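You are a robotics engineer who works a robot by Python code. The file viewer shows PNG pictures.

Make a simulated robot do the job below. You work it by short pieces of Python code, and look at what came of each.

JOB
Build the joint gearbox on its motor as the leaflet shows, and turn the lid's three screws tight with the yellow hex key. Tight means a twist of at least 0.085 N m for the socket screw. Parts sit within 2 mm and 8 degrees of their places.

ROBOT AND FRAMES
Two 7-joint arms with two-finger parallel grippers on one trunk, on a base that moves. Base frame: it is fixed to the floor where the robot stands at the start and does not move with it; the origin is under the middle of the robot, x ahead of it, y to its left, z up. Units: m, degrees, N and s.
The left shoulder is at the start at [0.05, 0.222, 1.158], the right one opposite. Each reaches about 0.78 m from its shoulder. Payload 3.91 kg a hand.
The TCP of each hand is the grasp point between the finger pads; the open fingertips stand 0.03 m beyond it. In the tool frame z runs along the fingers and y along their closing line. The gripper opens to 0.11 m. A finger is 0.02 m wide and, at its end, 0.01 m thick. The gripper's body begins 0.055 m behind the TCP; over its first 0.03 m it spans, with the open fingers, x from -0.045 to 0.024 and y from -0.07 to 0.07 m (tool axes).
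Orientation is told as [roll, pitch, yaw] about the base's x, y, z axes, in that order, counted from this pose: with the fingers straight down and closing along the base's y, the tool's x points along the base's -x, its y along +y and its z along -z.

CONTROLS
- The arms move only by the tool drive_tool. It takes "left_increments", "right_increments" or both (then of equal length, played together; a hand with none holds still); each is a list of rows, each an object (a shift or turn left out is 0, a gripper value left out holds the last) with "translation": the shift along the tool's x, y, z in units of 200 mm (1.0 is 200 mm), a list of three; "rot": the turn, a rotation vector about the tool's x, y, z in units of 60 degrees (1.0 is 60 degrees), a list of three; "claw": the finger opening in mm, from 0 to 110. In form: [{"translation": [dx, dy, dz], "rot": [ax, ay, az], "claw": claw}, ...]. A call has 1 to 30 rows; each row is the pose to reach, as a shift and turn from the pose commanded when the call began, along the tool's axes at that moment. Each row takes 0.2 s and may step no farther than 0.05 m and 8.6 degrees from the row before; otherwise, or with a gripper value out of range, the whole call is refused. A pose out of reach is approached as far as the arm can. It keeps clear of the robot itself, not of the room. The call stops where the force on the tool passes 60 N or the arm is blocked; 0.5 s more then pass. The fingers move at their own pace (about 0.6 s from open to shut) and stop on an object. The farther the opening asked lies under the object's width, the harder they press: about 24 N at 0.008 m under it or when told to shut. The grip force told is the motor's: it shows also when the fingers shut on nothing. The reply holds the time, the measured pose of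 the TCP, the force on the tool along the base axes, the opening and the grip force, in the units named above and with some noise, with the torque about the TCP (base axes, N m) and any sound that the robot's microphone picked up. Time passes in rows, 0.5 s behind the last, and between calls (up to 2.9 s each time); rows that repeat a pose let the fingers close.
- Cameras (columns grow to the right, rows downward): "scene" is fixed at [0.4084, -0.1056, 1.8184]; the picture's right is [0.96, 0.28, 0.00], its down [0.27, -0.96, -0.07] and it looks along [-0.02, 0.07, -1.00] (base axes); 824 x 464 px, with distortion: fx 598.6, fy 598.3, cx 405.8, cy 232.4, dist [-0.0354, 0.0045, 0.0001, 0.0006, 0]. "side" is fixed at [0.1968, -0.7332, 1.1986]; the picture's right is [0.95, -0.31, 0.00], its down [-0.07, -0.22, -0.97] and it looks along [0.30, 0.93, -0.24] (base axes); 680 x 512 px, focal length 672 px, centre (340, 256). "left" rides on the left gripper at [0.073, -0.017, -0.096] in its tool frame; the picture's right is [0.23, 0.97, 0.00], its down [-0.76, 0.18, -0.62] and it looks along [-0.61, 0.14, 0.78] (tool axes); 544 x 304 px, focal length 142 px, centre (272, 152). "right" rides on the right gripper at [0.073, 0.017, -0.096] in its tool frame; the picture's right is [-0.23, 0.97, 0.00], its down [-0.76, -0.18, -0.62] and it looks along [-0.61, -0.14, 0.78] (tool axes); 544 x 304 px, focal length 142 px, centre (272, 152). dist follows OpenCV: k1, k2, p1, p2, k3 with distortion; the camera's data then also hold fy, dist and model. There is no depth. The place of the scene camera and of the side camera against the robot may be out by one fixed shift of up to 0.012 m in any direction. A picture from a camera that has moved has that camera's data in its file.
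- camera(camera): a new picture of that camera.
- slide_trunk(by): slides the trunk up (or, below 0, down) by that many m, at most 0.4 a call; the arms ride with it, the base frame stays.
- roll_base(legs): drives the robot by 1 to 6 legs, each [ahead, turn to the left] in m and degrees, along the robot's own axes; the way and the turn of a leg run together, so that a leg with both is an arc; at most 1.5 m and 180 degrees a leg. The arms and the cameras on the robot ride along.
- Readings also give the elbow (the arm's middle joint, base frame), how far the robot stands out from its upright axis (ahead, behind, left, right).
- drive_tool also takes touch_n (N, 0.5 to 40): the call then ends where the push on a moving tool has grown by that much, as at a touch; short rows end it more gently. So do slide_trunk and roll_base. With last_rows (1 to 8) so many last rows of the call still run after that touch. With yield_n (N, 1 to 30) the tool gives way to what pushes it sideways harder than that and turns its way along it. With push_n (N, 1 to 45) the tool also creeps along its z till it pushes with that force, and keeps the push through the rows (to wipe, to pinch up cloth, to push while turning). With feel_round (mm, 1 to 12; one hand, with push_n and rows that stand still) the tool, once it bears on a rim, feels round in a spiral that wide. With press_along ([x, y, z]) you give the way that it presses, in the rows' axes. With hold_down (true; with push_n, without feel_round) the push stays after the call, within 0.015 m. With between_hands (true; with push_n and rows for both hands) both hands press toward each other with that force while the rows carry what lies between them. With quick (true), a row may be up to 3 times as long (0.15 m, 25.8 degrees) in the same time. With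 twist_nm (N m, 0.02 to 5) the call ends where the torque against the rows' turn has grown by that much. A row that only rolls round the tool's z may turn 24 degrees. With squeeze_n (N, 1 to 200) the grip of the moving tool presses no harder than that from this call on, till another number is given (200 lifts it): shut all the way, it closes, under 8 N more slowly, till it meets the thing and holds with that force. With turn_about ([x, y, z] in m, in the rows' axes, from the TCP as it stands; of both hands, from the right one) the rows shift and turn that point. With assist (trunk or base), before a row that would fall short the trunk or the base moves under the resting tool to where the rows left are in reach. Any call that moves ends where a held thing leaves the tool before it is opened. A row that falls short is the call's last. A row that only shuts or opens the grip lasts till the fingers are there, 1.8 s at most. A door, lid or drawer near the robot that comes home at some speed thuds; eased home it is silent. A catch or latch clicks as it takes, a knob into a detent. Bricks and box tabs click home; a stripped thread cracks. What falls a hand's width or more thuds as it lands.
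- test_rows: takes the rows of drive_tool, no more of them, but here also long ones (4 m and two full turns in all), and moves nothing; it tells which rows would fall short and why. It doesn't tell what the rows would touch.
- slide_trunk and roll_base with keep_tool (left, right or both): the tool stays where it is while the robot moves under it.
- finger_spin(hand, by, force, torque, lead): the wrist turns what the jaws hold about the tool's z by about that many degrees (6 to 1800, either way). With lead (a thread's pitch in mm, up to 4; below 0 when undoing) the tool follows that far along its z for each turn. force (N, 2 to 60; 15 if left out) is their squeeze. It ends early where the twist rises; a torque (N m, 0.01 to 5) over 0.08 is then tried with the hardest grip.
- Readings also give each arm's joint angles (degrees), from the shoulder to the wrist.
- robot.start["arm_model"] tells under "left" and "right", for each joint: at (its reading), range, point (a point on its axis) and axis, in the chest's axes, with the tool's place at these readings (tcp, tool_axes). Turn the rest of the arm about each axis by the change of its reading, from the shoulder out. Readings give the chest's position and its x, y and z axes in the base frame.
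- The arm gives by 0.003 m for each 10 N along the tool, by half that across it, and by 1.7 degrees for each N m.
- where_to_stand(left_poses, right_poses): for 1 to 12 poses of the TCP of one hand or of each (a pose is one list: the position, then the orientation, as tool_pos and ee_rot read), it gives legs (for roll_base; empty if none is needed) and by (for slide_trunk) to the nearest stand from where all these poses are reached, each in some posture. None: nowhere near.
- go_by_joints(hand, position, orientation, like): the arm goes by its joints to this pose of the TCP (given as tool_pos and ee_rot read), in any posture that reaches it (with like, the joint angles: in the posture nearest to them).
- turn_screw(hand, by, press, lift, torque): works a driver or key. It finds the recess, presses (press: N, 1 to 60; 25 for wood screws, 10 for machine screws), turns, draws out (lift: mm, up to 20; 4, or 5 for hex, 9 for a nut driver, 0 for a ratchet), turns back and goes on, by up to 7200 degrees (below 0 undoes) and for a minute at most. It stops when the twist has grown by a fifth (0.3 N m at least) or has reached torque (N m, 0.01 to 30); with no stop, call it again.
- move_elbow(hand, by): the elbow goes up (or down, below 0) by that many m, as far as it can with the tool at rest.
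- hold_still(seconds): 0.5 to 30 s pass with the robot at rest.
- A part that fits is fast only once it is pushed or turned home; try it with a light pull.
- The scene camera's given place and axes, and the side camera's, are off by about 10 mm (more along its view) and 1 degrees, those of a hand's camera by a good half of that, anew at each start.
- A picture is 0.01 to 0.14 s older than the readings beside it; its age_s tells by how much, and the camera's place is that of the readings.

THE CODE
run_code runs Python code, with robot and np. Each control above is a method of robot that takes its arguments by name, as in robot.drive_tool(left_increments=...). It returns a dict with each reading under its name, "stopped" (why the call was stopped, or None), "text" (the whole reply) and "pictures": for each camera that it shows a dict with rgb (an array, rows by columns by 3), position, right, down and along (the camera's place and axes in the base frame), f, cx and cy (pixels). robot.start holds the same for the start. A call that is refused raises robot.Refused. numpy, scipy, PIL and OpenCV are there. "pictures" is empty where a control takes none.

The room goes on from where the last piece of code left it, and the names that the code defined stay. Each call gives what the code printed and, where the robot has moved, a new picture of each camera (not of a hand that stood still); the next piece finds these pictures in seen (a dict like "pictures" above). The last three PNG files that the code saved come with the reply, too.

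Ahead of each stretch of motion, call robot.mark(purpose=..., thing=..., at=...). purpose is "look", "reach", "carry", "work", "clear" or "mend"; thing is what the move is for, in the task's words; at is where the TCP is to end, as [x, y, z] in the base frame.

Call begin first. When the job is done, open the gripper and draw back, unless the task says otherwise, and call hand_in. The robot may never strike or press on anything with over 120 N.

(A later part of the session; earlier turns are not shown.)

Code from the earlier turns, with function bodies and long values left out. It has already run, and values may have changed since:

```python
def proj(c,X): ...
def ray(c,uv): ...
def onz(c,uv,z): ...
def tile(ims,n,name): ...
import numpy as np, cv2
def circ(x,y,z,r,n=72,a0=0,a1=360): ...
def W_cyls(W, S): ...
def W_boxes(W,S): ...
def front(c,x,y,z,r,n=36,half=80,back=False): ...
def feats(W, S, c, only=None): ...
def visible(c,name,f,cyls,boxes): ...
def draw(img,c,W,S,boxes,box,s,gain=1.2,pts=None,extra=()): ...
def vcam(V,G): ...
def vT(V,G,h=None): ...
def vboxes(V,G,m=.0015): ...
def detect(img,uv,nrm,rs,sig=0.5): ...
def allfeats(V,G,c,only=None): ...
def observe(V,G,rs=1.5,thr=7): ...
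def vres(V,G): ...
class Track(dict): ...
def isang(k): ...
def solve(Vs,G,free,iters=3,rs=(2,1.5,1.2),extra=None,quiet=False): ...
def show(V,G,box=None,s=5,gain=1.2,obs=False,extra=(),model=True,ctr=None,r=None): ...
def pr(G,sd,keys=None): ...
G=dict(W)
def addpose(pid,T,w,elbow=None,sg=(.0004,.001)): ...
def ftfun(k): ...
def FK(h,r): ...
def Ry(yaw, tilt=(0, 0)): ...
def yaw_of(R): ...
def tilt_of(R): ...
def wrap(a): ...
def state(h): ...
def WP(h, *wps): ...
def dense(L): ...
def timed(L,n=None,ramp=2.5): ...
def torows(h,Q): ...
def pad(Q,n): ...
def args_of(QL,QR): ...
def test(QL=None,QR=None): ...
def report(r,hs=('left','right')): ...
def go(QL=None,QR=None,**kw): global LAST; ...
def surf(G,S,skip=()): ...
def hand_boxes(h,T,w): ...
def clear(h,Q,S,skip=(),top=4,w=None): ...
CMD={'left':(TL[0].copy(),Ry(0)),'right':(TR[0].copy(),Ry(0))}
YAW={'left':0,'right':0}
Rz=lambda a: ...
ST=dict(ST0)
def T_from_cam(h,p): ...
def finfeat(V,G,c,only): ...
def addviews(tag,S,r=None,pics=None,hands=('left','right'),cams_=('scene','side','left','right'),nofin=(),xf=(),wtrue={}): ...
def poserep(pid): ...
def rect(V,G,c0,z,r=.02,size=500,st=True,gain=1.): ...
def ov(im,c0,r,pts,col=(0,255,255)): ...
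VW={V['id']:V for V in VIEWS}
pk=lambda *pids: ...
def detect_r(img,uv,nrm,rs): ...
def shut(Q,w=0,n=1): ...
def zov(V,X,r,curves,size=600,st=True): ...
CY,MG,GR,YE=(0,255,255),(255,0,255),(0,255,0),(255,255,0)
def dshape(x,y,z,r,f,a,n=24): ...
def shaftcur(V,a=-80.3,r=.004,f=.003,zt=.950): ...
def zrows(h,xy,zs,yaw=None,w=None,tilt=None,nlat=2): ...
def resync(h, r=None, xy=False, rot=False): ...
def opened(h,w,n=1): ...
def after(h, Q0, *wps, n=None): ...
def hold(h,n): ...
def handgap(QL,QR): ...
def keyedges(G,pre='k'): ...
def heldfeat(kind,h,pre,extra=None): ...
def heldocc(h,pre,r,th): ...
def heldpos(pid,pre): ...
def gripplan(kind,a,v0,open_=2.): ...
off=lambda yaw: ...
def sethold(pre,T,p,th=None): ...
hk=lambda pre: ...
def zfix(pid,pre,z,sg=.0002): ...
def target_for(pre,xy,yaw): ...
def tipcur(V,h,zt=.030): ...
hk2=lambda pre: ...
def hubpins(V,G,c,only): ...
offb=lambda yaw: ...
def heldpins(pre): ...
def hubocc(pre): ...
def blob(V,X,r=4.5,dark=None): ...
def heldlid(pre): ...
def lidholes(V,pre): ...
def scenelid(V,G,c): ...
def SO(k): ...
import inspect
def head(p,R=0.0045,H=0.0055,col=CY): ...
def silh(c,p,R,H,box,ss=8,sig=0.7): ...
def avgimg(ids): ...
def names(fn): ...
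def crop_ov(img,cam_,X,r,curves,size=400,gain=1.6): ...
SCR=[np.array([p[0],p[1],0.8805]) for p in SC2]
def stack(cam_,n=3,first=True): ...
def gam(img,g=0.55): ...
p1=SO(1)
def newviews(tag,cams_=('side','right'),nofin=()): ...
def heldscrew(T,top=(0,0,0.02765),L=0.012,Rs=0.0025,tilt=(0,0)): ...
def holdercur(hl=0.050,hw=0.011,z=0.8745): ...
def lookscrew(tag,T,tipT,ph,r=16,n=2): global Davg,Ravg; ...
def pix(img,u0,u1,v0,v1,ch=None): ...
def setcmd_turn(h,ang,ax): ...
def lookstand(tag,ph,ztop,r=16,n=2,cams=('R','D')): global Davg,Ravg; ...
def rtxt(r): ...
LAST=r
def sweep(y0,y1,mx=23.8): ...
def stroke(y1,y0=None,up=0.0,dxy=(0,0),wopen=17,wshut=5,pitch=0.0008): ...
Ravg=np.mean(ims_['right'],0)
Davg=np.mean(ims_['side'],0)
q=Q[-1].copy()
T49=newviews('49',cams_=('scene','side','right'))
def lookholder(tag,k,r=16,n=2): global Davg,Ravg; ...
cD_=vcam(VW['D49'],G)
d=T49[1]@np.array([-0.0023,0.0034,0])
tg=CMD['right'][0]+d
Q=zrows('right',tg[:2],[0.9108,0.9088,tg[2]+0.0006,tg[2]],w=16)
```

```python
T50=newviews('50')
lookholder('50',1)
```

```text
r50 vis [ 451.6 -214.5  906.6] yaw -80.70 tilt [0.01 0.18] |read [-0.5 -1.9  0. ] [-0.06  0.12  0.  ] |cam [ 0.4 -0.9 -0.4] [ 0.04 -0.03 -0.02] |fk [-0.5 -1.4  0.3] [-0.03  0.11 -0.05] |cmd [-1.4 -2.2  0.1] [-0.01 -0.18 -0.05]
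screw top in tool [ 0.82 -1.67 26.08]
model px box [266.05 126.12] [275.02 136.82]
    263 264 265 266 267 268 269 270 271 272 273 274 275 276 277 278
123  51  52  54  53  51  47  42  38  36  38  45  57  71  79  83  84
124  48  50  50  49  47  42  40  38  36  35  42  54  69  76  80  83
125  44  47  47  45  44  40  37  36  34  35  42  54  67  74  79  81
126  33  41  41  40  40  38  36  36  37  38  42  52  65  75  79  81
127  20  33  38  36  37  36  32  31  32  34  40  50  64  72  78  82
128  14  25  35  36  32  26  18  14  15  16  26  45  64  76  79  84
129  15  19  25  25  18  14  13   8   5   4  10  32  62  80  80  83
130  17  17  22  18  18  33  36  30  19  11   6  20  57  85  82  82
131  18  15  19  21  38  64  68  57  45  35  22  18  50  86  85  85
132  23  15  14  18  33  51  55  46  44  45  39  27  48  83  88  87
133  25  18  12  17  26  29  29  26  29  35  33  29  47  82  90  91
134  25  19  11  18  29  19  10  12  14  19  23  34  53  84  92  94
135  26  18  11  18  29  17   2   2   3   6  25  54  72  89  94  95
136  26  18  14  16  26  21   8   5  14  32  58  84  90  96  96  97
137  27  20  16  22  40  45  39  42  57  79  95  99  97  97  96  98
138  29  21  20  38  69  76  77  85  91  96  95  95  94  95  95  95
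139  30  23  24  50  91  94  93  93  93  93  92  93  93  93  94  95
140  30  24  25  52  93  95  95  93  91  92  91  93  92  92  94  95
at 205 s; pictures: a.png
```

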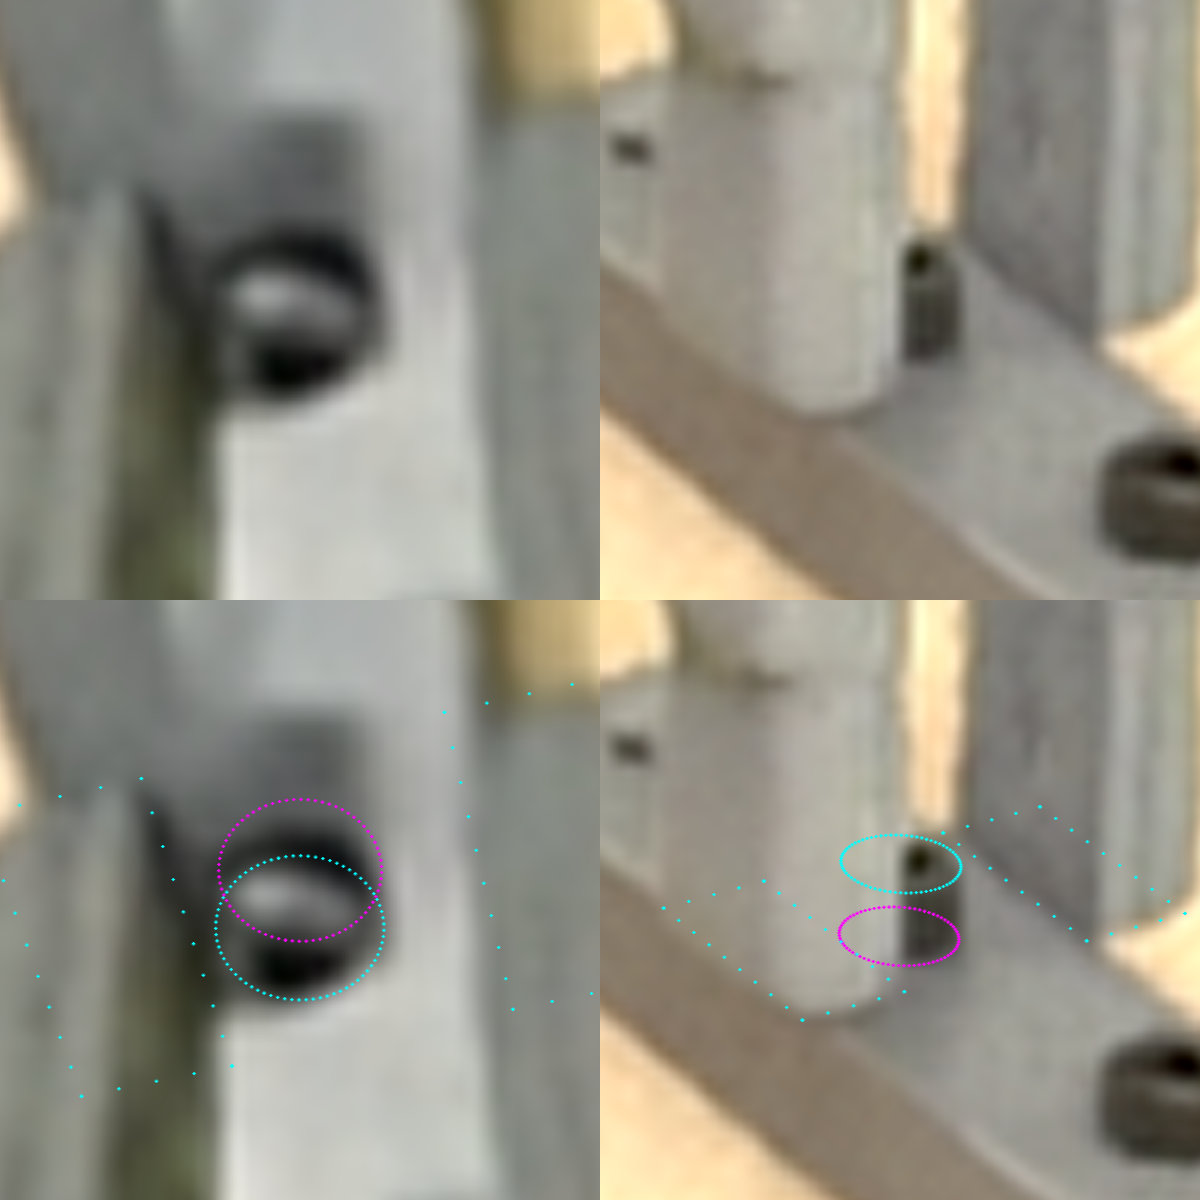

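```python
s0=state('right')
d=T50[1]@np.array([-0.0001,-0.0013,0])
q=s0.copy(); q[:2]+=d[:2]; q[6]=13; q2=q.copy(); q2[6]=0
r=go(None,np.array([q,q2]),squeeze_n=22)
p0=SO(0)
if 0.008<r['right_width']<0.0095 and np.linalg.norm(r['right_force'])<8:
    robot.mark(purpose='carry',thing='second socket screw',at=[float(p0[0]),float(p0[1]),0.989])
    s0=state('right')
    Qa=zrows('right',s0[:2],[s0[2]+0.003,s0[2]+0.009,s0[2]+0.016])
    tx,ty=p0+[0.0000,-0.0022]
    Q=after('right',Qa,dict(z=0.945,r=0.015),dict(p=(0.497,-0.10,1.010),r=0.04),dict(p=(tx,ty,1.010),yaw=-80,r=0.012),dict(z=0.9985),n=14)
    print(np.round(Q,4)); print(clear('right',Q,ST,()))
    r=go(None,Q)
```

```text
t 205.8 stopped: None
right pos [ 0.45   -0.2162  0.9071] rpy [-0.3, 0.0, -80.8] F [0.2, 0.5, 0.2] M [-0.04, 0.03, 0.01] w 0.0091 g 24.0 | meas-cmd [1.1 0.8 0.4] [-0.05  0.3  -0.05] fk-cmd [1.3 0.6 0.4] q [80.6, 47.8, -93.1, 99.3, -97.8, 81.3, -47.0]
  > right joints allow a turn about the tool's z of: [220.0, -120.0]
[[  0.4489  -0.217    0.9097 -80.75     0.      -0.       0.    ]
 [  0.4489  -0.217    0.9157 -80.75     0.      -0.       0.    ]
 [  0.4489  -0.217    0.9227 -80.75     0.      -0.       0.    ]
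 [  0.4489  -0.217    0.9277 -80.75     0.       0.       0.    ]
 [  0.4499  -0.2145   0.9419 -80.75     0.       0.       0.    ]
 [  0.4568  -0.1978   0.9557 -80.75     0.       0.       0.    ]
 [  0.465   -0.1778   0.9668 -80.75     0.       0.       0.    ]
 [  0.4732  -0.1578   0.9779 -80.75     0.       0.       0.    ]
 [  0.4815  -0.1378   0.989  -80.75     0.       0.       0.    ]
 [  0.4896  -0.1173   0.9992 -80.7355   0.       0.       0.    ]
 [  0.4972  -0.0953   1.0062 -80.6706   0.       0.       0.    ]
 [  0.5041  -0.0723   1.0096 -80.5539   0.       0.       0.    ]
 [  0.5103  -0.0488   1.01   -80.3964   0.       0.       0.    ]
 [  0.5164  -0.0253   1.01   -80.2339   0.       0.       0.    ]
 [  0.5222  -0.003    1.01   -80.0798   0.       0.       0.    ]
 [  0.5251   0.0082   1.0032 -80.0029   0.       0.       0.    ]
 [  0.5253   0.0086   0.9985 -80.       0.       0.       0.    ]]
[('holder', -2.3, 'row', 0, 'box', 0), ('so0', 21.4, 'row', 16, 'box', 0), ('hubb', 29.2, 'row', 14, 'box', 3), ('pin0', 61.6, 'row', 10, 'box', 3)]
t 209.5 stopped: None
right pos [0.5233 0.0088 0.9984] rpy [-0.2, 0.0, -79.7] F [0.1, -0.2, -0.7] M [0.0, 0.0, -0.02] w 0.0091 g 24.6 | meas-cmd [-2.   0.2 -0.1] [-0.04  0.2   0.3 ] fk-cmd [-2.7  2.3 -0.7] q [90.1, 3.4, -88.8, 60.2, -90.5, 91.2, -43.4]
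  > right joints allow a turn about the tool's z of: [210.0, -120.0]
at 210 s; pictures: scene, right, side
```

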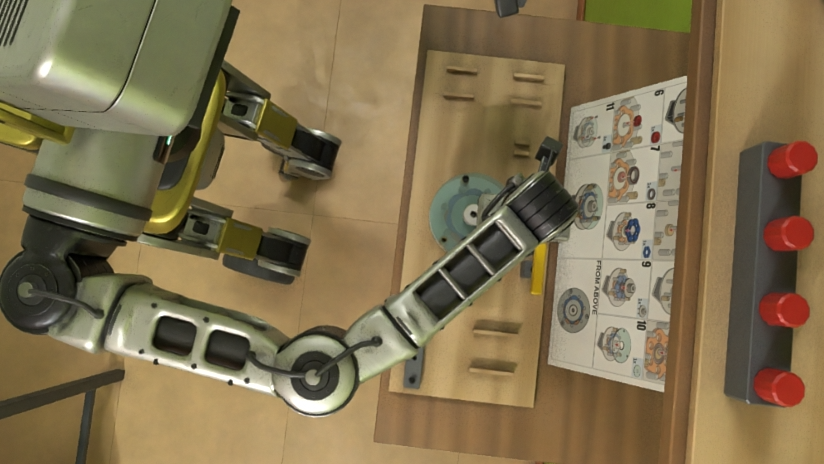

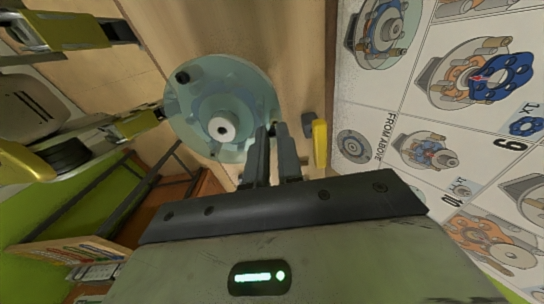

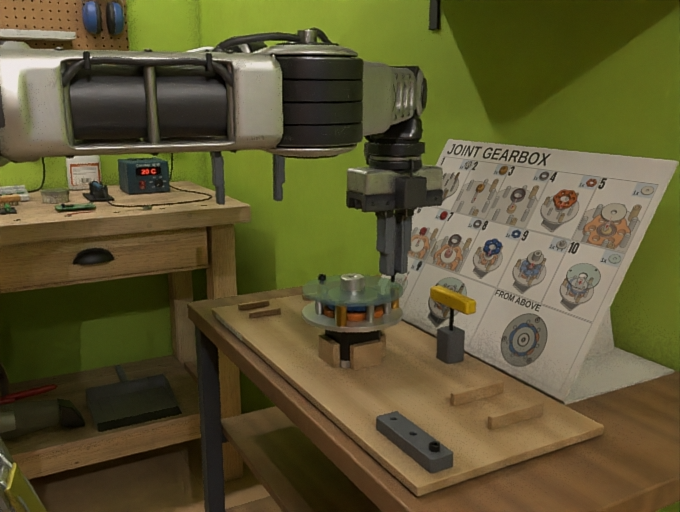

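```python
T51=newviews('51')
tipT=np.array([0.0,0.0,0.0424])
lookscrew('51',T51,tipT,p0)
pix(Ravg,266,281,116,140)
u0,v0=proj(vcam(VW['D51'],G),np.r_[p0,0.955][None])[0].astype(int)
pix(Davg,u0-8,u0+8,v0-8,v0+8,1)
print('hole side',[np.round(proj(vcam(VW['D51'],G),np.r_[p0,z][None])[0]-0.5,2) for z in (0.9471,0.951)])
```

```text
r51 vis [522.9  10.3 999.1] yaw -79.80 tilt [0.08 0.07] |read [ 0.4 -1.5 -0.7] [-0.12  0.12  0.1 ] |cam [ 0.5 -0.6 -0. ] [-0.13 -0.1  -0.13] |fk [-0.3  0.6 -1.3] [-0.16  0.   -0.01] |cmd [ 2.4 -1.7 -0.6] [-0.08 -0.07 -0.2 ]
tip [522.83  10.37 956.69] hole [525.25  10.78] tip-hole [-2.42 -0.4 ]
px tip [272.2  125.45] [392.36 281.22] hole [array([274.22, 120.94]), array([274.29, 122.55])]
    266 267 268 269 270 271 272 273 274 275 276 277 278 279 280
116  93  98  97  81  70  67  68  75  80  81  82  84  85  88  91
117  96 100 100  83  70  69  73  77  80  81  82  83  86  90  93
118  99 105 105  87  73  80  85  88  89  90  89  87  87  90  93
119 104 110 109  91  84  92  96  99 101 100  97  94  91  90  93
120 104 112 111  92  91  98  97  91  83  83  86  89  90  95  98
121 104 112 111  93  94  94  78  53  36  35  46  68  88  98  95
122 103 114 116  98  95  91  59  24  11  18  32  55  75  80  72
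123 106 124 130 111  98  85  48  23  32  49  55  58  60  60  59
124 121 145 146 130 104  78  50  42  64  90  78  66  61  61  62
125 135 155 157 143  93  50  33  36  68  94  78  67  64  61  64
126 136 154 156 141  73  36  34  26  48  85  76  68  66  63  66
127 126 151 154 134  61  27  28  24  45  91  82  71  66  62  64
128  93 142 151 106  42  20  21  20  37  75  81  72  66  63  65
129  68 126 131  70  22  17  19  21  27  54  74  71  67  62  65
130  49  87  77  33  13  18  21  23  26  46  73  73  70  63  63
131  35  45  33  14  14  16  17  20  21  40  70  73  70  64  62
132  33  24  14   6   7  11  10  11  15  35  67  70  71  66  64
133  32  22   9   2   4   6   5   7  10  31  64  70  71  68  65
134  30  23  12   3   4   5   5   5   5  26  59  69  69  67  65
135  29  23  17   6   3   6   9  14  19  33  58  68  67  65  62
136  29  21  22  20  19  23  32  42  53  59  65  63  63  64  62
137  31  26  30  46  58  67  72  77  80  76  71  61  60  61  62
138  35  30  30  63 102 110 109 107 106  99  82  62  58  60  58
139  36  31  23  59 114 121 114 110 108 104  87  61  56  59  56
    386 387 388 389 390 391 392 393 394 395 396 397 398 399 400 401
274  50  50  52  55  54  57  59  51  23  61 125 131 131 133 132 123
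275  86  74  75  73  60  43  39  25  39 109 138 128 126 129 131 131
276 157 155 155 150 122  44  10  10  44 118 129 124 125 126 128 128
277 153 153 151 155 133  47   3   9  46 122 120 116 120 122 124 121
278 119 131 135 142 109  36   6  10  42 111 108 102 108 113 112 106
279 116 119 115 101  75  26  10  14  47 105 104 101 106 102  99  99
280 120 123 115  95  80  30  10  21  64 114 106 108  96  94 105 100
281 119 119 102 101  89  45  26  33  71 101  99 106 101 100 106 105
282 119 115  99 100  95  81  72  71  95  96  93  99 109 107 100 108
283 116 105  95  98  99  95  95  99 102  90  88  89  95  97 109 111
284 111 100  94  96  96  90  91 101 100  92  93  94  90  86  98 109
285 106 102  97  98  92  88  84  88  87  83  87  92  91  82  87 103
286  99 104 101  99  88  86  81  85  86  83  86  92  92  81  82  86
287 105 108 104 102  90  79  78  83  84  82  81  85  86  83  86  83
288 108 109 105 100  84  69  69  72  74  77  78  77  77  83  87  87
289 106 105 102  94  77  64  67  69  72  80  81  76  78  86  88  89
hole side [array([393.87, 288.28]), array([393.93, 285.31])]
at 210 s; pictures: a.png
```

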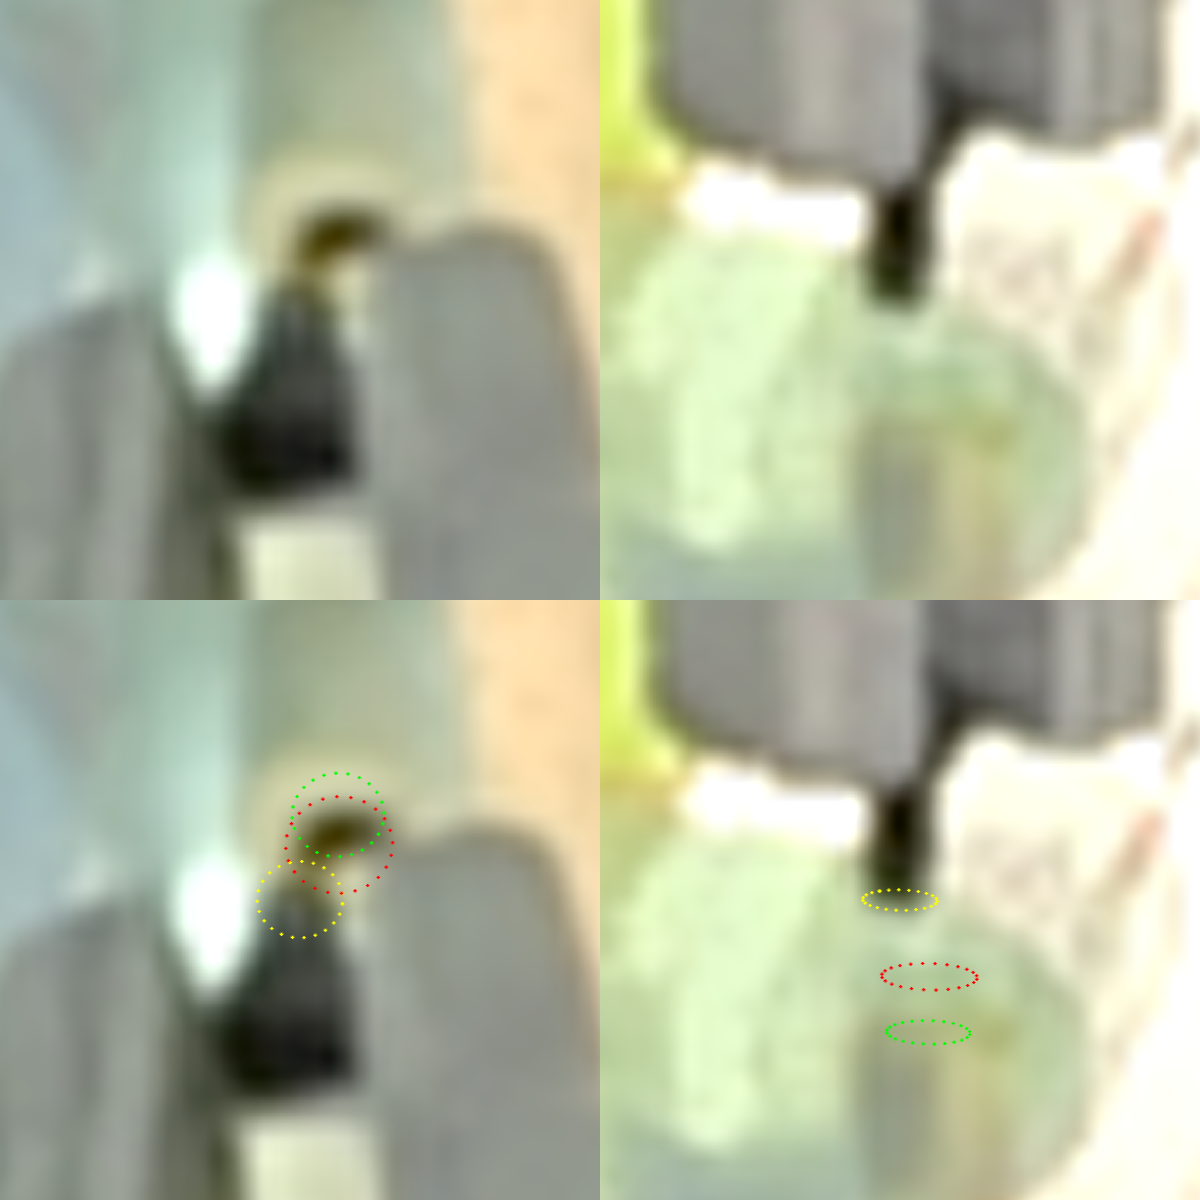

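```python
tipT=np.array([-0.0003,-0.0001,0.0424])
tipW=T51[0]+T51[1]@tipT
d=np.r_[p0,0.9535]-tipW; d[0]-=0.0003; print(d*1000)
tg=CMD['right'][0]+d
Q=zrows('right',tg[:2],[tg[2]+0.002,tg[2]+0.0007,tg[2]])
r=go(None,Q,touch_n=5)
```

```text
[ 2.16317877  0.71545856 -3.18539342]
t 210.6 stopped: None
right pos [0.5252 0.0111 0.9951] rpy [-0.2, -0.1, -79.7] F [-1.8, -0.5, 0.1] M [0.01, -0.03, -0.02] w 0.0091 g 24.1 | meas-cmd [-2.2  1.8 -0.2] [-0.13  0.18  0.3 ] fk-cmd [-1.7  2.  -0.6] q [89.8, 2.8, -88.9, 58.7, -90.6, 91.0, -44.3]
  > right joints allow a turn about the tool's z of: [210.0, -120.0]
at 211 s; pictures: scene, right, side
```

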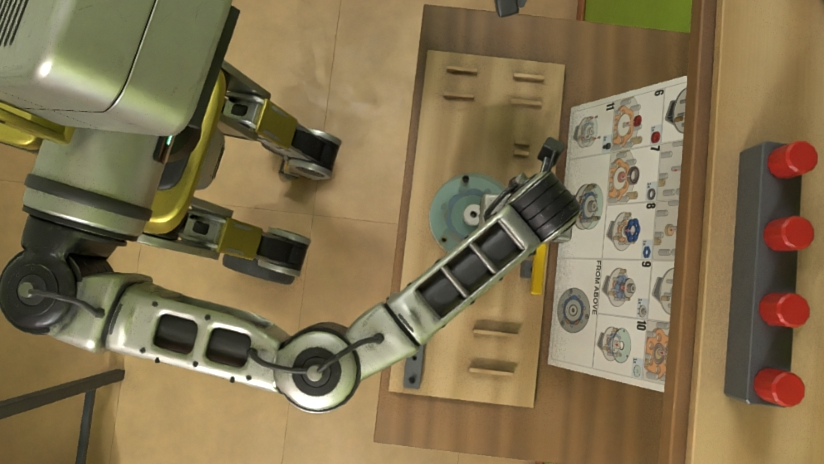

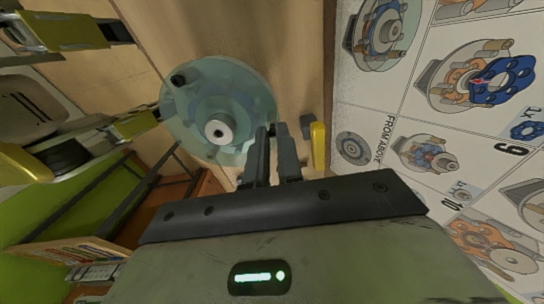

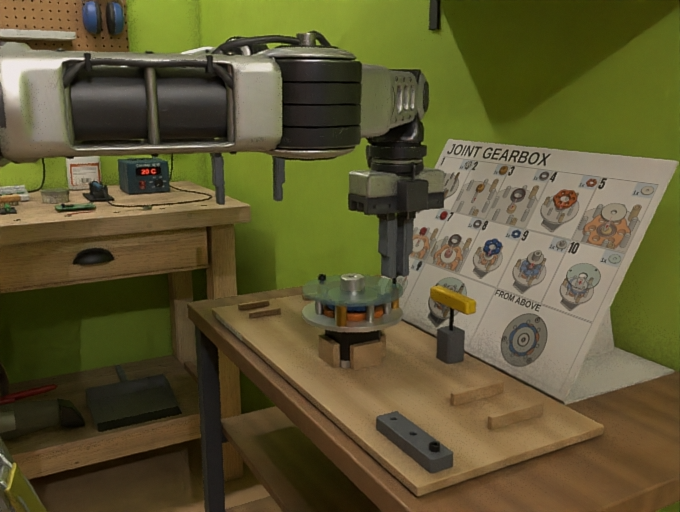

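```python
T52=newviews('52')
lookscrew('52',T52,tipT,p0)
pix(Ravg,266,281,118,132)
pix(Davg,u0-8,u0+8,v0-4,v0+8,1)
```

```text
r52 vis [525.9  11.7 995.5] yaw -79.79 tilt [-0.08  0.07] |read [-0.7 -0.6 -0.4] [-0.06  0.1   0.09] |cam [ 0.3 -1.3  0.3] [ 0.11  0.07 -0.14] |fk [-0.2 -0.4 -0.8] [ 0.01  0.14 -0.02] |cmd [ 1.6 -2.4 -0.2] [ 0.08 -0.07 -0.21]
tip [525.76  11.32 953.12] hole [525.25  10.78] tip-hole [0.51 0.55]
px tip [272.17 125.71] [394.16 283.54] hole [array([271.71, 123.54]), array([271.73, 125.23])]
    266 267 268 269 270 271 272 273 274 275 276 277 278 279 280
118  80  66  62  63  64  65  67  69  70  71  80  96  90  95 106
119  82  66  62  63  65  68  71  72  72  72  81  94  90  93 107
120  83  68  63  66  69  72  74  73  72  73  80  89  90  94 110
121  92  75  74  77  75  74  74  73  71  71  76  85  87  90 100
122 104  90  88  86  78  69  66  64  64  65  71  74  74  67  65
123 111 100  93  85  65  48  45  47  50  59  65  64  56  51  52
124 110 104  98  81  50  27  23  26  40  60  70  64  55  54  57
125 109 105 101  80  40  20  19  20  36  60  73  67  58  56  60
126 101 104 105  81  36  32  34  27  34  63  72  67  60  59  62
127  92 105 107  79  33  28  29  27  38  70  78  70  61  60  61
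128  76 109 114  68  23  19  22  24  30  58  77  72  62  60  61
129  63 114 111  53  14  15  21  26  25  43  71  70  63  59  60
130  49  86  71  28  12  17  22  25  25  40  69  70  66  59  59
131  35  46  32  12  13  16  17  20  22  36  66  68  65  58  58
    386 387 388 389 390 391 392 393 394 395 396 397 398 399 400 401
278 123 139 138 129  99  76  66  38  23  33  82 113 112 110 108 104
279 115 119 118 100  99 102  58  22   6  26  84 110 108 100  97  98
280 120 122 116  93  95 108  66  25  12  23  71 112  97  94 104  99
281 118 118 102  96  98 105  63  20  12  22  66 110  99  98 105 105
282 119 115  97  98  97  95  58  18   5  26  79 102 107 106 101 108
283 116 102  94  98  99  93  67  36  23  31  79  91  92  95 108 110
284 112  98  92  97  98  90  71  71  68  53  86  96  88  82  97 109
285 104 102  95  97  91  83  67  70  69  59  80  93  89  77  85 104
286  97 104  99  98  86  79  66  64  63  59  72  93  92  78  80  84
287 102 107 102 100  91  79  66  62  61  58  64  82  85  81  83  80
288 107 107 104  98  91  78  66  58  58  57  60  69  76  82  83  84
289 105 103  99  93  85  77  70  60  58  60  60  60  68  79  79  84
at 211 s; pictures: a.png
```

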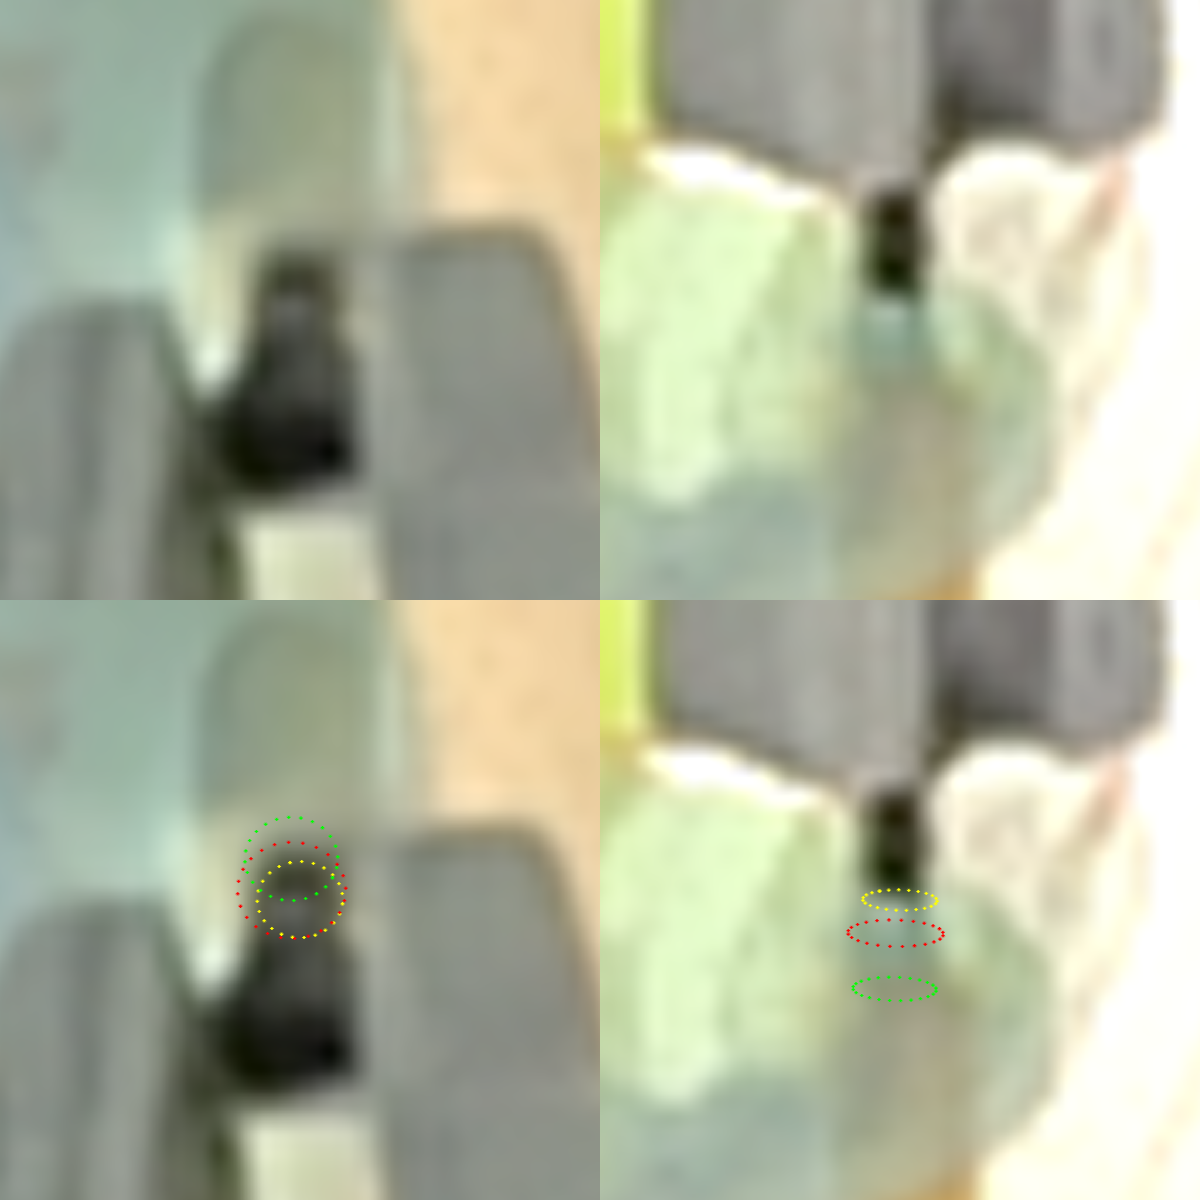

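```python
cS_=vcam(VW['S49'],G); cD_=vcam(VW['D52'],G)
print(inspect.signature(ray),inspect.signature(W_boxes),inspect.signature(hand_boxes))
A=onz(cS_,np.array([571.,108.]),0.852); B=onz(cS_,np.array([548.5,365.]),0.852); print(A,B, onz(cD_,np.array([567.,402.]),0.852))
# right edge: points on the side-camera ray through the top right corner that project on the scene's right edge line
def rayp(c,uv,s): 
    d=c['R']@np.array([(uv[0]-c['cx'])/c['fx'],(uv[1]-c['cy'])/c['fy'],1.0]); return c['t']+s*d
a2,b2=np.array([548.5,365.]),np.array([664.,391.]); n2=np.array([-(b2-a2)[1],(b2-a2)[0]]); n2/=np.linalg.norm(n2)
from scipy.optimize import brentq
s_=brentq(lambda s:(proj(cS_,rayp(cD_,(678.,162.),s)[None])[0]-a2)@n2,0.4,1.0); C=rayp(cD_,(678.,162.),s_); print('top right',C)
nL=np.cross(A-B,C-B); nL/=np.linalg.norm(nL); nL*=np.sign(nL[2]); print('normal',nL)
for nm,rad_,z in [('fingers',0.025,0.953),('body',0.085,1.04),('cam',0.105,1.06),('wrist',0.06,1.14)]:
    print(nm,round(1000*((np.r_[p0,z]-B)@nL-rad_*np.hypot(*nL[:2]))))
```

```text
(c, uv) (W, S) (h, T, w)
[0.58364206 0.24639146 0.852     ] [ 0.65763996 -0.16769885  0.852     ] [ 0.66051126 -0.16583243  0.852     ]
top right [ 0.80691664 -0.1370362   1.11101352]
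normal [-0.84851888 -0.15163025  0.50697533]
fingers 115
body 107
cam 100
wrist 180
at 211 s; pictures: none, as the robot has not moved
```

```python
c0=CMD['right'][0].copy()
xy=c0[:2]+[-0.0003,-0.0004]
Q=zrows('right',xy,c0[2]-np.array([0.0006,0.0014,0.0026,0.0038,0.005,0.006,0.007,0.008,0.009,0.010]))
r=go(None,Q,touch_n=4)
if r['stopped']: resync('right')
print(state('right'))
```

```text
t 212.7 stopped: stopped in row 8 (right hand): the force on the tool changed by as much as was asked; the commanded pose now lies on the row's line, as far along as the tool got
right pos [0.5264 0.0104 0.9889] rpy [-0.3, -0.1, -79.8] F [-2.5, -0.9, 1.2] M [0.01, 0.07, 0.0] w 0.009 g 24.3 | meas-cmd [-0.7  1.5  3.6] [-0.15  0.28  0.2 ] fk-cmd [-1.5  3.2  4. ] q [89.3, 2.6, -89.2, 58.4, -90.8, 90.5, -44.4]
  > right joints allow a turn about the tool's z of: [210.0, -120.0]
  > stopped in row 8 (right hand): the force on the tool changed by as much as was asked; the commanded pose now lies on the row's line, as far along as the tool got
[  0.52711574   0.00889181   0.98854    -80.           0.          -0.           0.        ]
at 213 s; pictures: scene, right, side
```

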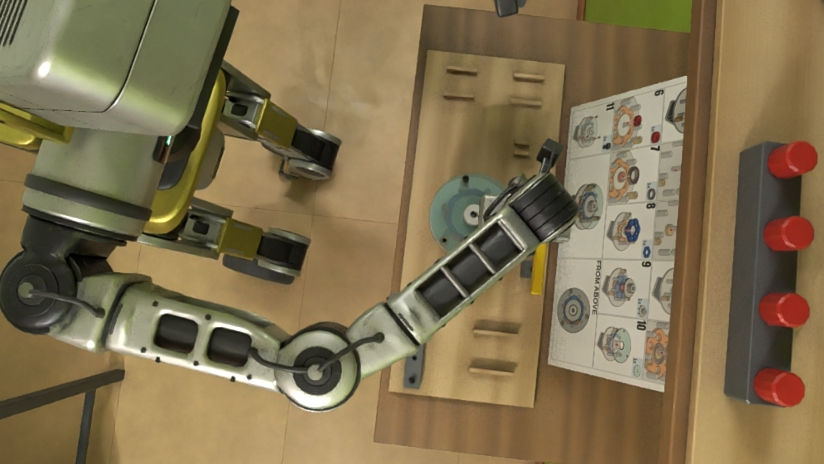

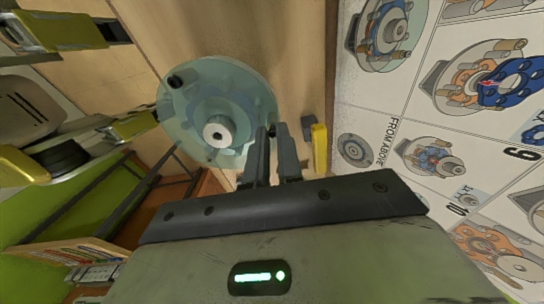

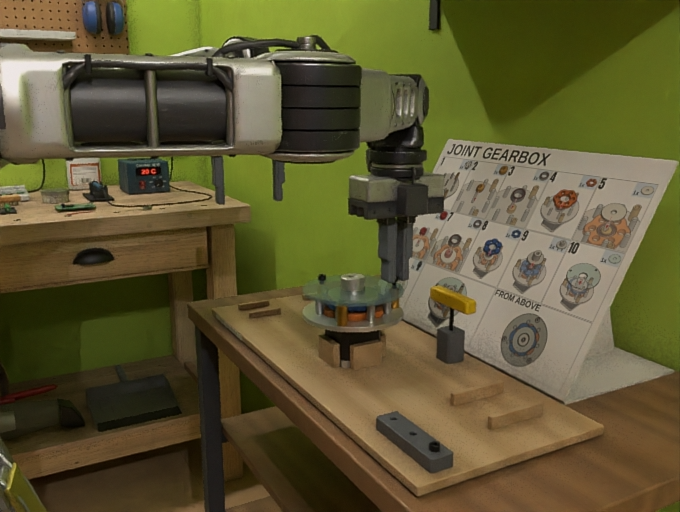

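```python
T53=newviews('53')
lookscrew('53',T53,tipT,p0)
print('hole in tool',np.round(T53[1].T@(np.r_[p0,0.949]-T53[0])*1000,2))
```

```text
r53 vis [525.4  11.6 990.1] yaw -79.88 tilt [-0.07  0.16] |read [ 1.  -1.2 -1.2] [-0.08  0.12  0.08] |cam [ 1.5 -0.1 -0.7] [ 0.06  0.18 -0.01] |fk [ 0.2  0.5 -0.8] [0.01 0.11 0.07] |cmd [ 1.7 -2.7 -1.6] [ 0.07 -0.16 -0.12]
tip [525.24  11.19 947.7 ] hole [525.25  10.78] tip-hole [-0.01  0.42]
px tip [272.17 125.71] [393.74 287.73] hole [array([272.2 , 125.77]), array([272.22, 127.55])]
hole in tool [-0.71 -0.17 41.1 ]
at 213 s; pictures: a.png
```

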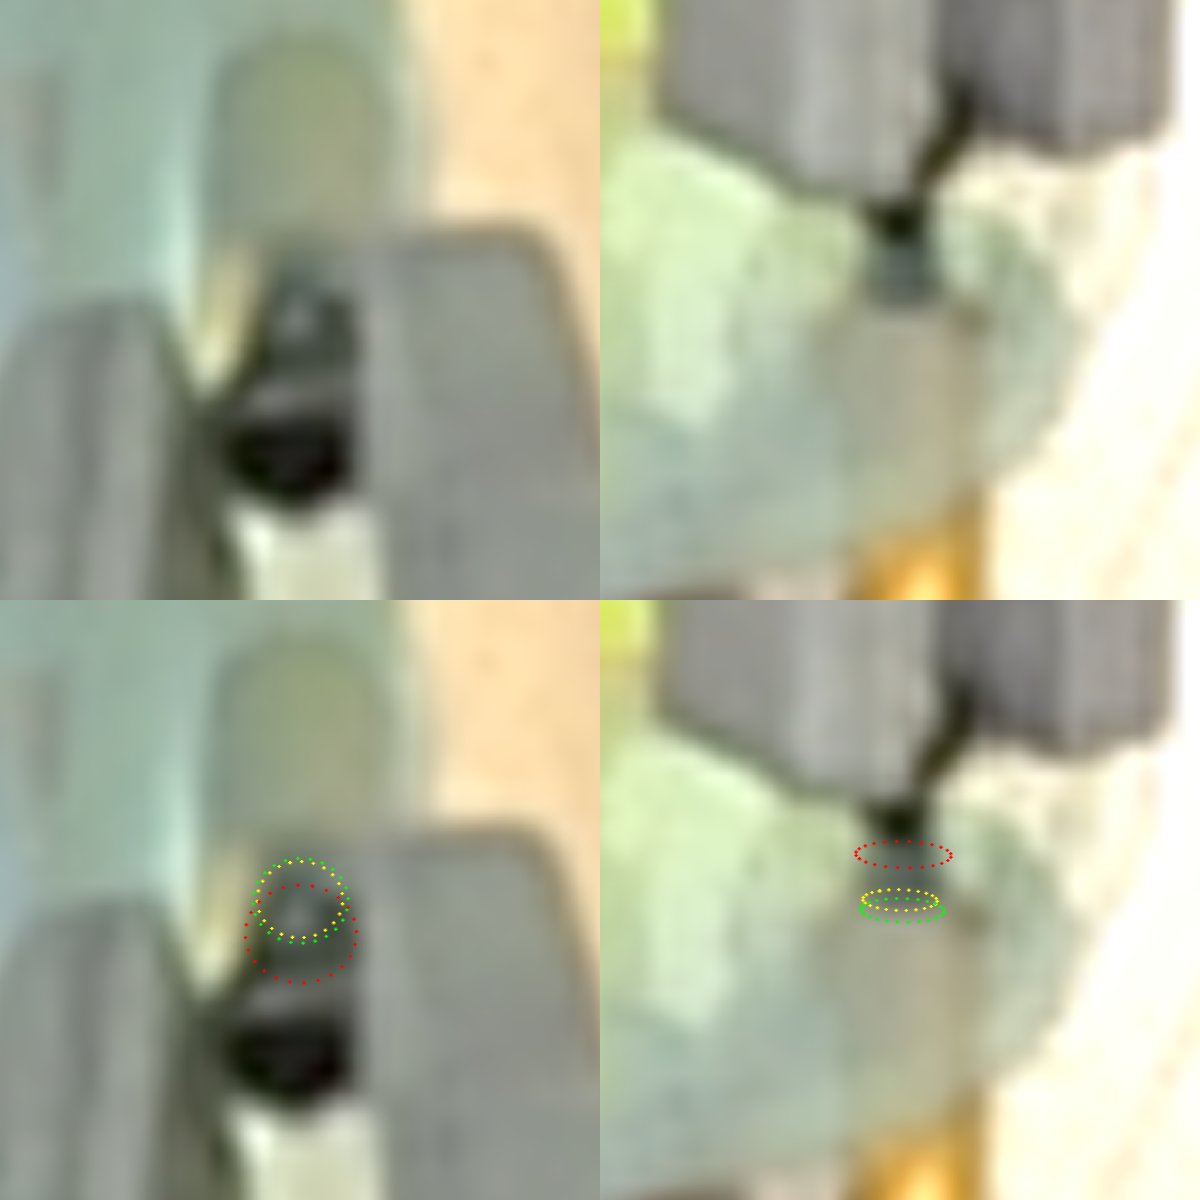

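```python
robot.mark(purpose='work',thing='second socket screw',at=[float(p0[0]),float(p0[1]),0.986])
def startturn(ax_,ang=168):
    global LAST
    angs=np.array([8,24,46,68,90,112,134,154,168])*ang/168
    rows=[dict(rot=[0,0,float(a_/60)]) for a_ in angs]
    r=robot.drive_tool(right_increments=rows,turn_about=[float(v) for v in ax_],push_n=3.5,twist_nm=0.15)
    LAST=r; rtxt(r)
    if r['stopped'] is None:
        setcmd_turn('right',ang,ax_); resync('right')
    return r
r=startturn(np.array([-0.0004,-0.0002,0]))
print(state('right'))
```

```text
time_s: 215.1
right_tool_pos: [0.5261, 0.0096, 0.9895]
right_ee_rot: [0.3, -0.1, 112.6]
right_force: [-3.4, 2.3, 3.6]
right_torque: [0.0, 0.09, 0.02]
right_width: 0.009
right_grasp_force: 24.6
right_joint angles: [88.8, 2.7, -88.5, 58.4, -91.6, 90.8, 123.2]
right joints allow a turn about the tool's z of: [50.0, -290.0]
trunk travel left (down, up): [-0.424, 0.059]
[   0.52695264    0.00801736    0.98842    -248.            0.           -0.            0.        ]
at 215 s; pictures: scene, right, side
```

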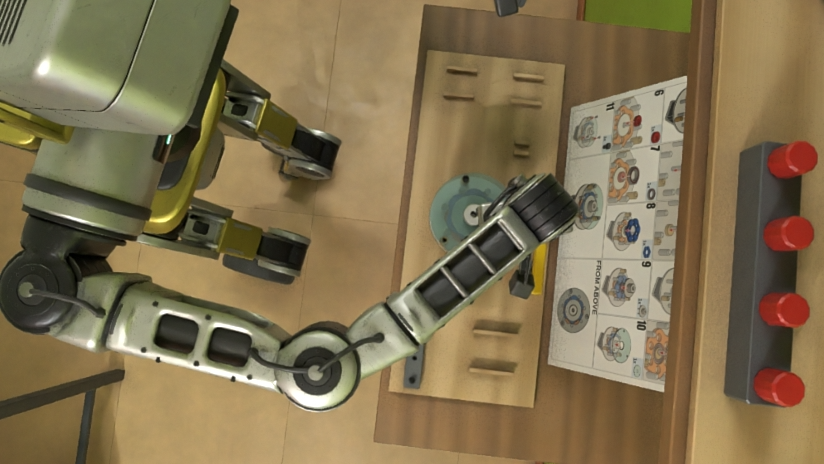

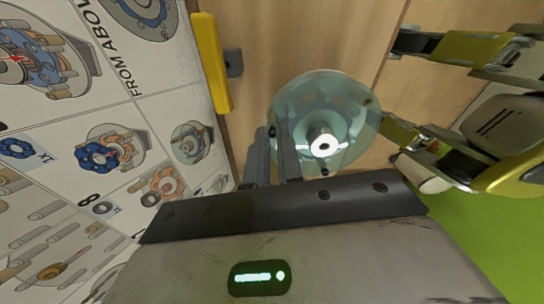

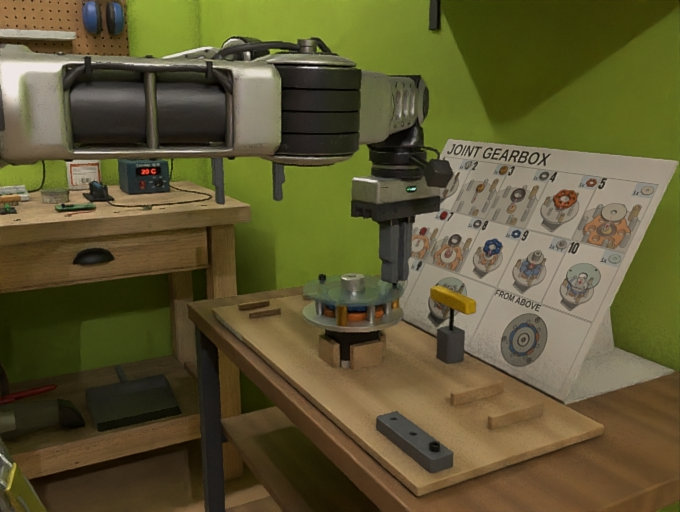

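```python
ok=True
for i in range(3):
    Q=stroke(-271,25,up=0.0003 if i==0 else 0.0001,dxy=(-0.0005,0.0005) if i==0 else (0,0))
    r=go(None,Q,squeeze_n=200)
    if r['stopped'] is not None or np.linalg.norm(r['right_force'])>9 or abs(r['right_torque'][2])>0.08: ok=False;break
if ok: r=go(None,opened('right',17))
```

```text
t 222.5 stopped: None
right pos [0.5257 0.011  0.9855] rpy [0.1, 0.1, 89.0] F [-3.0, 1.1, 0.7] M [0.03, 0.01, 0.0] w 0.009 g 11.5 | meas-cmd [-0.8  2.5 -2.6] [-0.1  0.1 -0. ] fk-cmd [-1.   2.2 -1.8] q [89.1, 2.6, -89.5, 58.5, -91.0, 90.0, 146.9]
  > right joints allow a turn about the tool's z of: [20.0, -310.0]
t 229.9 stopped: None
right pos [0.5253 0.011  0.9859] rpy [0.3, 0.3, 89.0] F [-3.1, 1.2, -0.1] M [0.06, 0.05, -0.01] w 0.009 g 11.4 | meas-cmd [-1.2  2.5 -1.6] [-0.29  0.31 -0.  ] fk-cmd [-1.   1.  -2.3] q [89.3, 2.6, -90.1, 58.3, -90.4, 89.8, 146.7]
  > right joints allow a turn about the tool's z of: [20.0, -310.0]
t 237.2 stopped: None
right pos [0.5253 0.0112 0.986 ] rpy [0.0, -0.1, 89.1] F [-3.4, 0.4, 1.3] M [0.04, 0.08, 0.04] w 0.0091 g 12.2 | meas-cmd [-1.2  2.7 -0.9] [ 0.1 -0.   0.1] fk-cmd [-0.5  2.4 -0.9] q [89.2, 2.7, -89.7, 58.6, -90.7, 89.8, 146.8]
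  > right joints allow a turn about the tool's z of: [20.0, -310.0]
t 237.7 stopped: None
right pos [0.5268 0.0105 0.9865] rpy [0.0, 0.4, 89.0] F [0.2, 0.3, 0.2] M [0.01, -0.01, -0.02] w 0.0169 g 0.0 | meas-cmd [ 0.3  2.  -0.4] [-0.4   0.01 -0.  ] fk-cmd [-0.4  1.3 -1.2] q [89.3, 2.6, -89.9, 58.6, -90.9, 90.1, 146.9]
  > right joints allow a turn about the tool's z of: [20.0, -310.0]
at 238 s; pictures: scene, right, side
```

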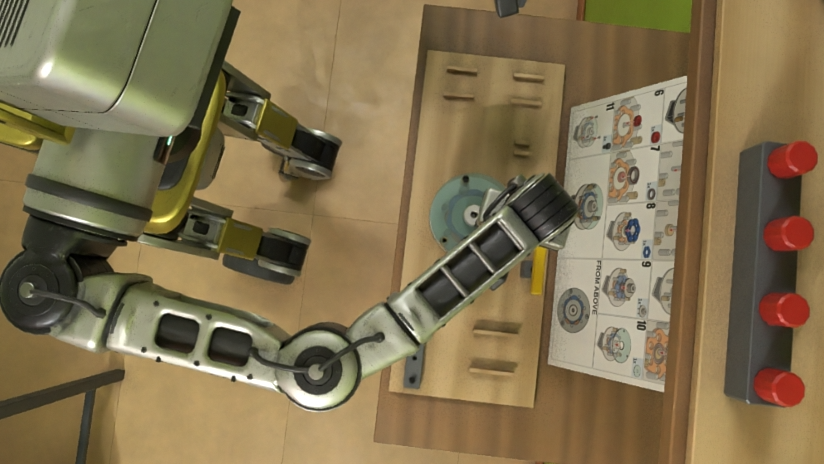

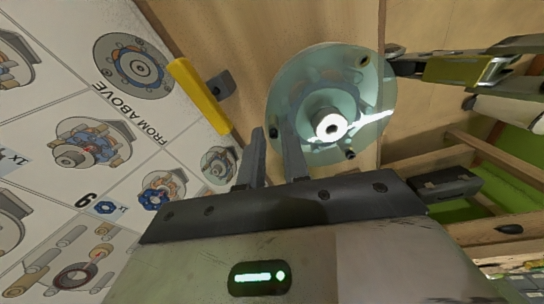

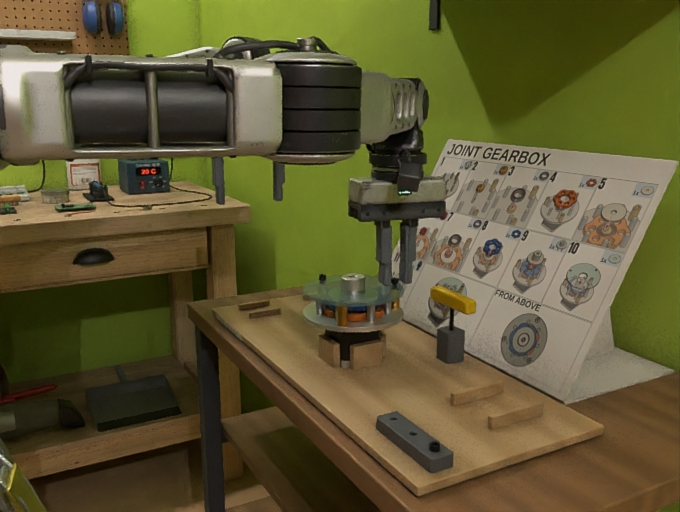

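```python
T54=newviews('54')
zt=0.9631-0.0008*(168+3*296)/360; print(zt)
print('hole in tool',np.round(T54[1].T@(np.r_[p0,zt]-T54[0])*1000,2))
lookstand('54',p0,zt)
pix(Davg,u0-8,u0+8,272,290,1)
```

```text
r54 vis [525.3   8.5 986.1] yaw 88.87 tilt [-0.19 -0.16] |read [1.5 2.  0.4] [-0.21  0.17  0.13] |cam [ 2.1  2.6 -1.7] [-0.24  0.16  0.13] |fk [ 0.8  1.3 -0.3] [-0.29  0.18  0.22] |cmd [ 1.1 -0.   0.9] [0.19 0.16 0.13]
0.9607533333333332
hole in tool [-2.33  0.18 25.31]
px top [273.06 135.69] [394.07 277.85]
    386 387 388 389 390 391 392 393 394 395 396 397 398 399 400 401
272  80  78  69  63  59  69 138 105  99 137 136 138 133  73  53  55
273  80  75  70  68  61  65 127  76 104 132 127 125 114  62  53  54
274  81  75  68  67  60  62 116  91 116 119 119 119 100  56  50  47
275  80  74  66  69  62  62 108 119 125 122 121 122 111  61  50  43
276  81  75  67  70  61  69 100 132 128 126 119 121 117  65  47  44
277  79  73  67  75  67  66  78  93  86 104 108 120 111  68  47  42
278  77  70  64  75  68  50  44  36  28  42  56  66  58  57  43  39
279  75  71  67  77  67  28  16  24  24  20  28  23  31  49  40  40
280  73  69  65  70  66  23   5  13  17  18  20  17  48  72  65  45
281  73  70  71  75  68  25   5  10  15  18  17  20  59 100 105  77
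282  72  70  71  73  69  37  10   7  15  18  17  30  71 100 104 110
283  70  68  68  69  77  73  35  10  11  15  26  50  67  81 105 117
284  64  65  66  65  76  83  52  23  16  23  45  74  78  70  83 109
285  51  58  65  65  71  70  54  36  27  31  45  69  75  64  70  93
286  70  74  76  76  70  65  52  38  31  33  43  71  75  62  68  70
287  83  84  82  81  73  65  52  37  33  32  44  68  72  66  73  71
288  83  85  82  81  75  60  49  41  39  40  47  57  62  68  70  73
289  83  82  81  78  71  62  61  60  65  65  61  55  58  67  67  77
at 238 s; pictures: a.png
```

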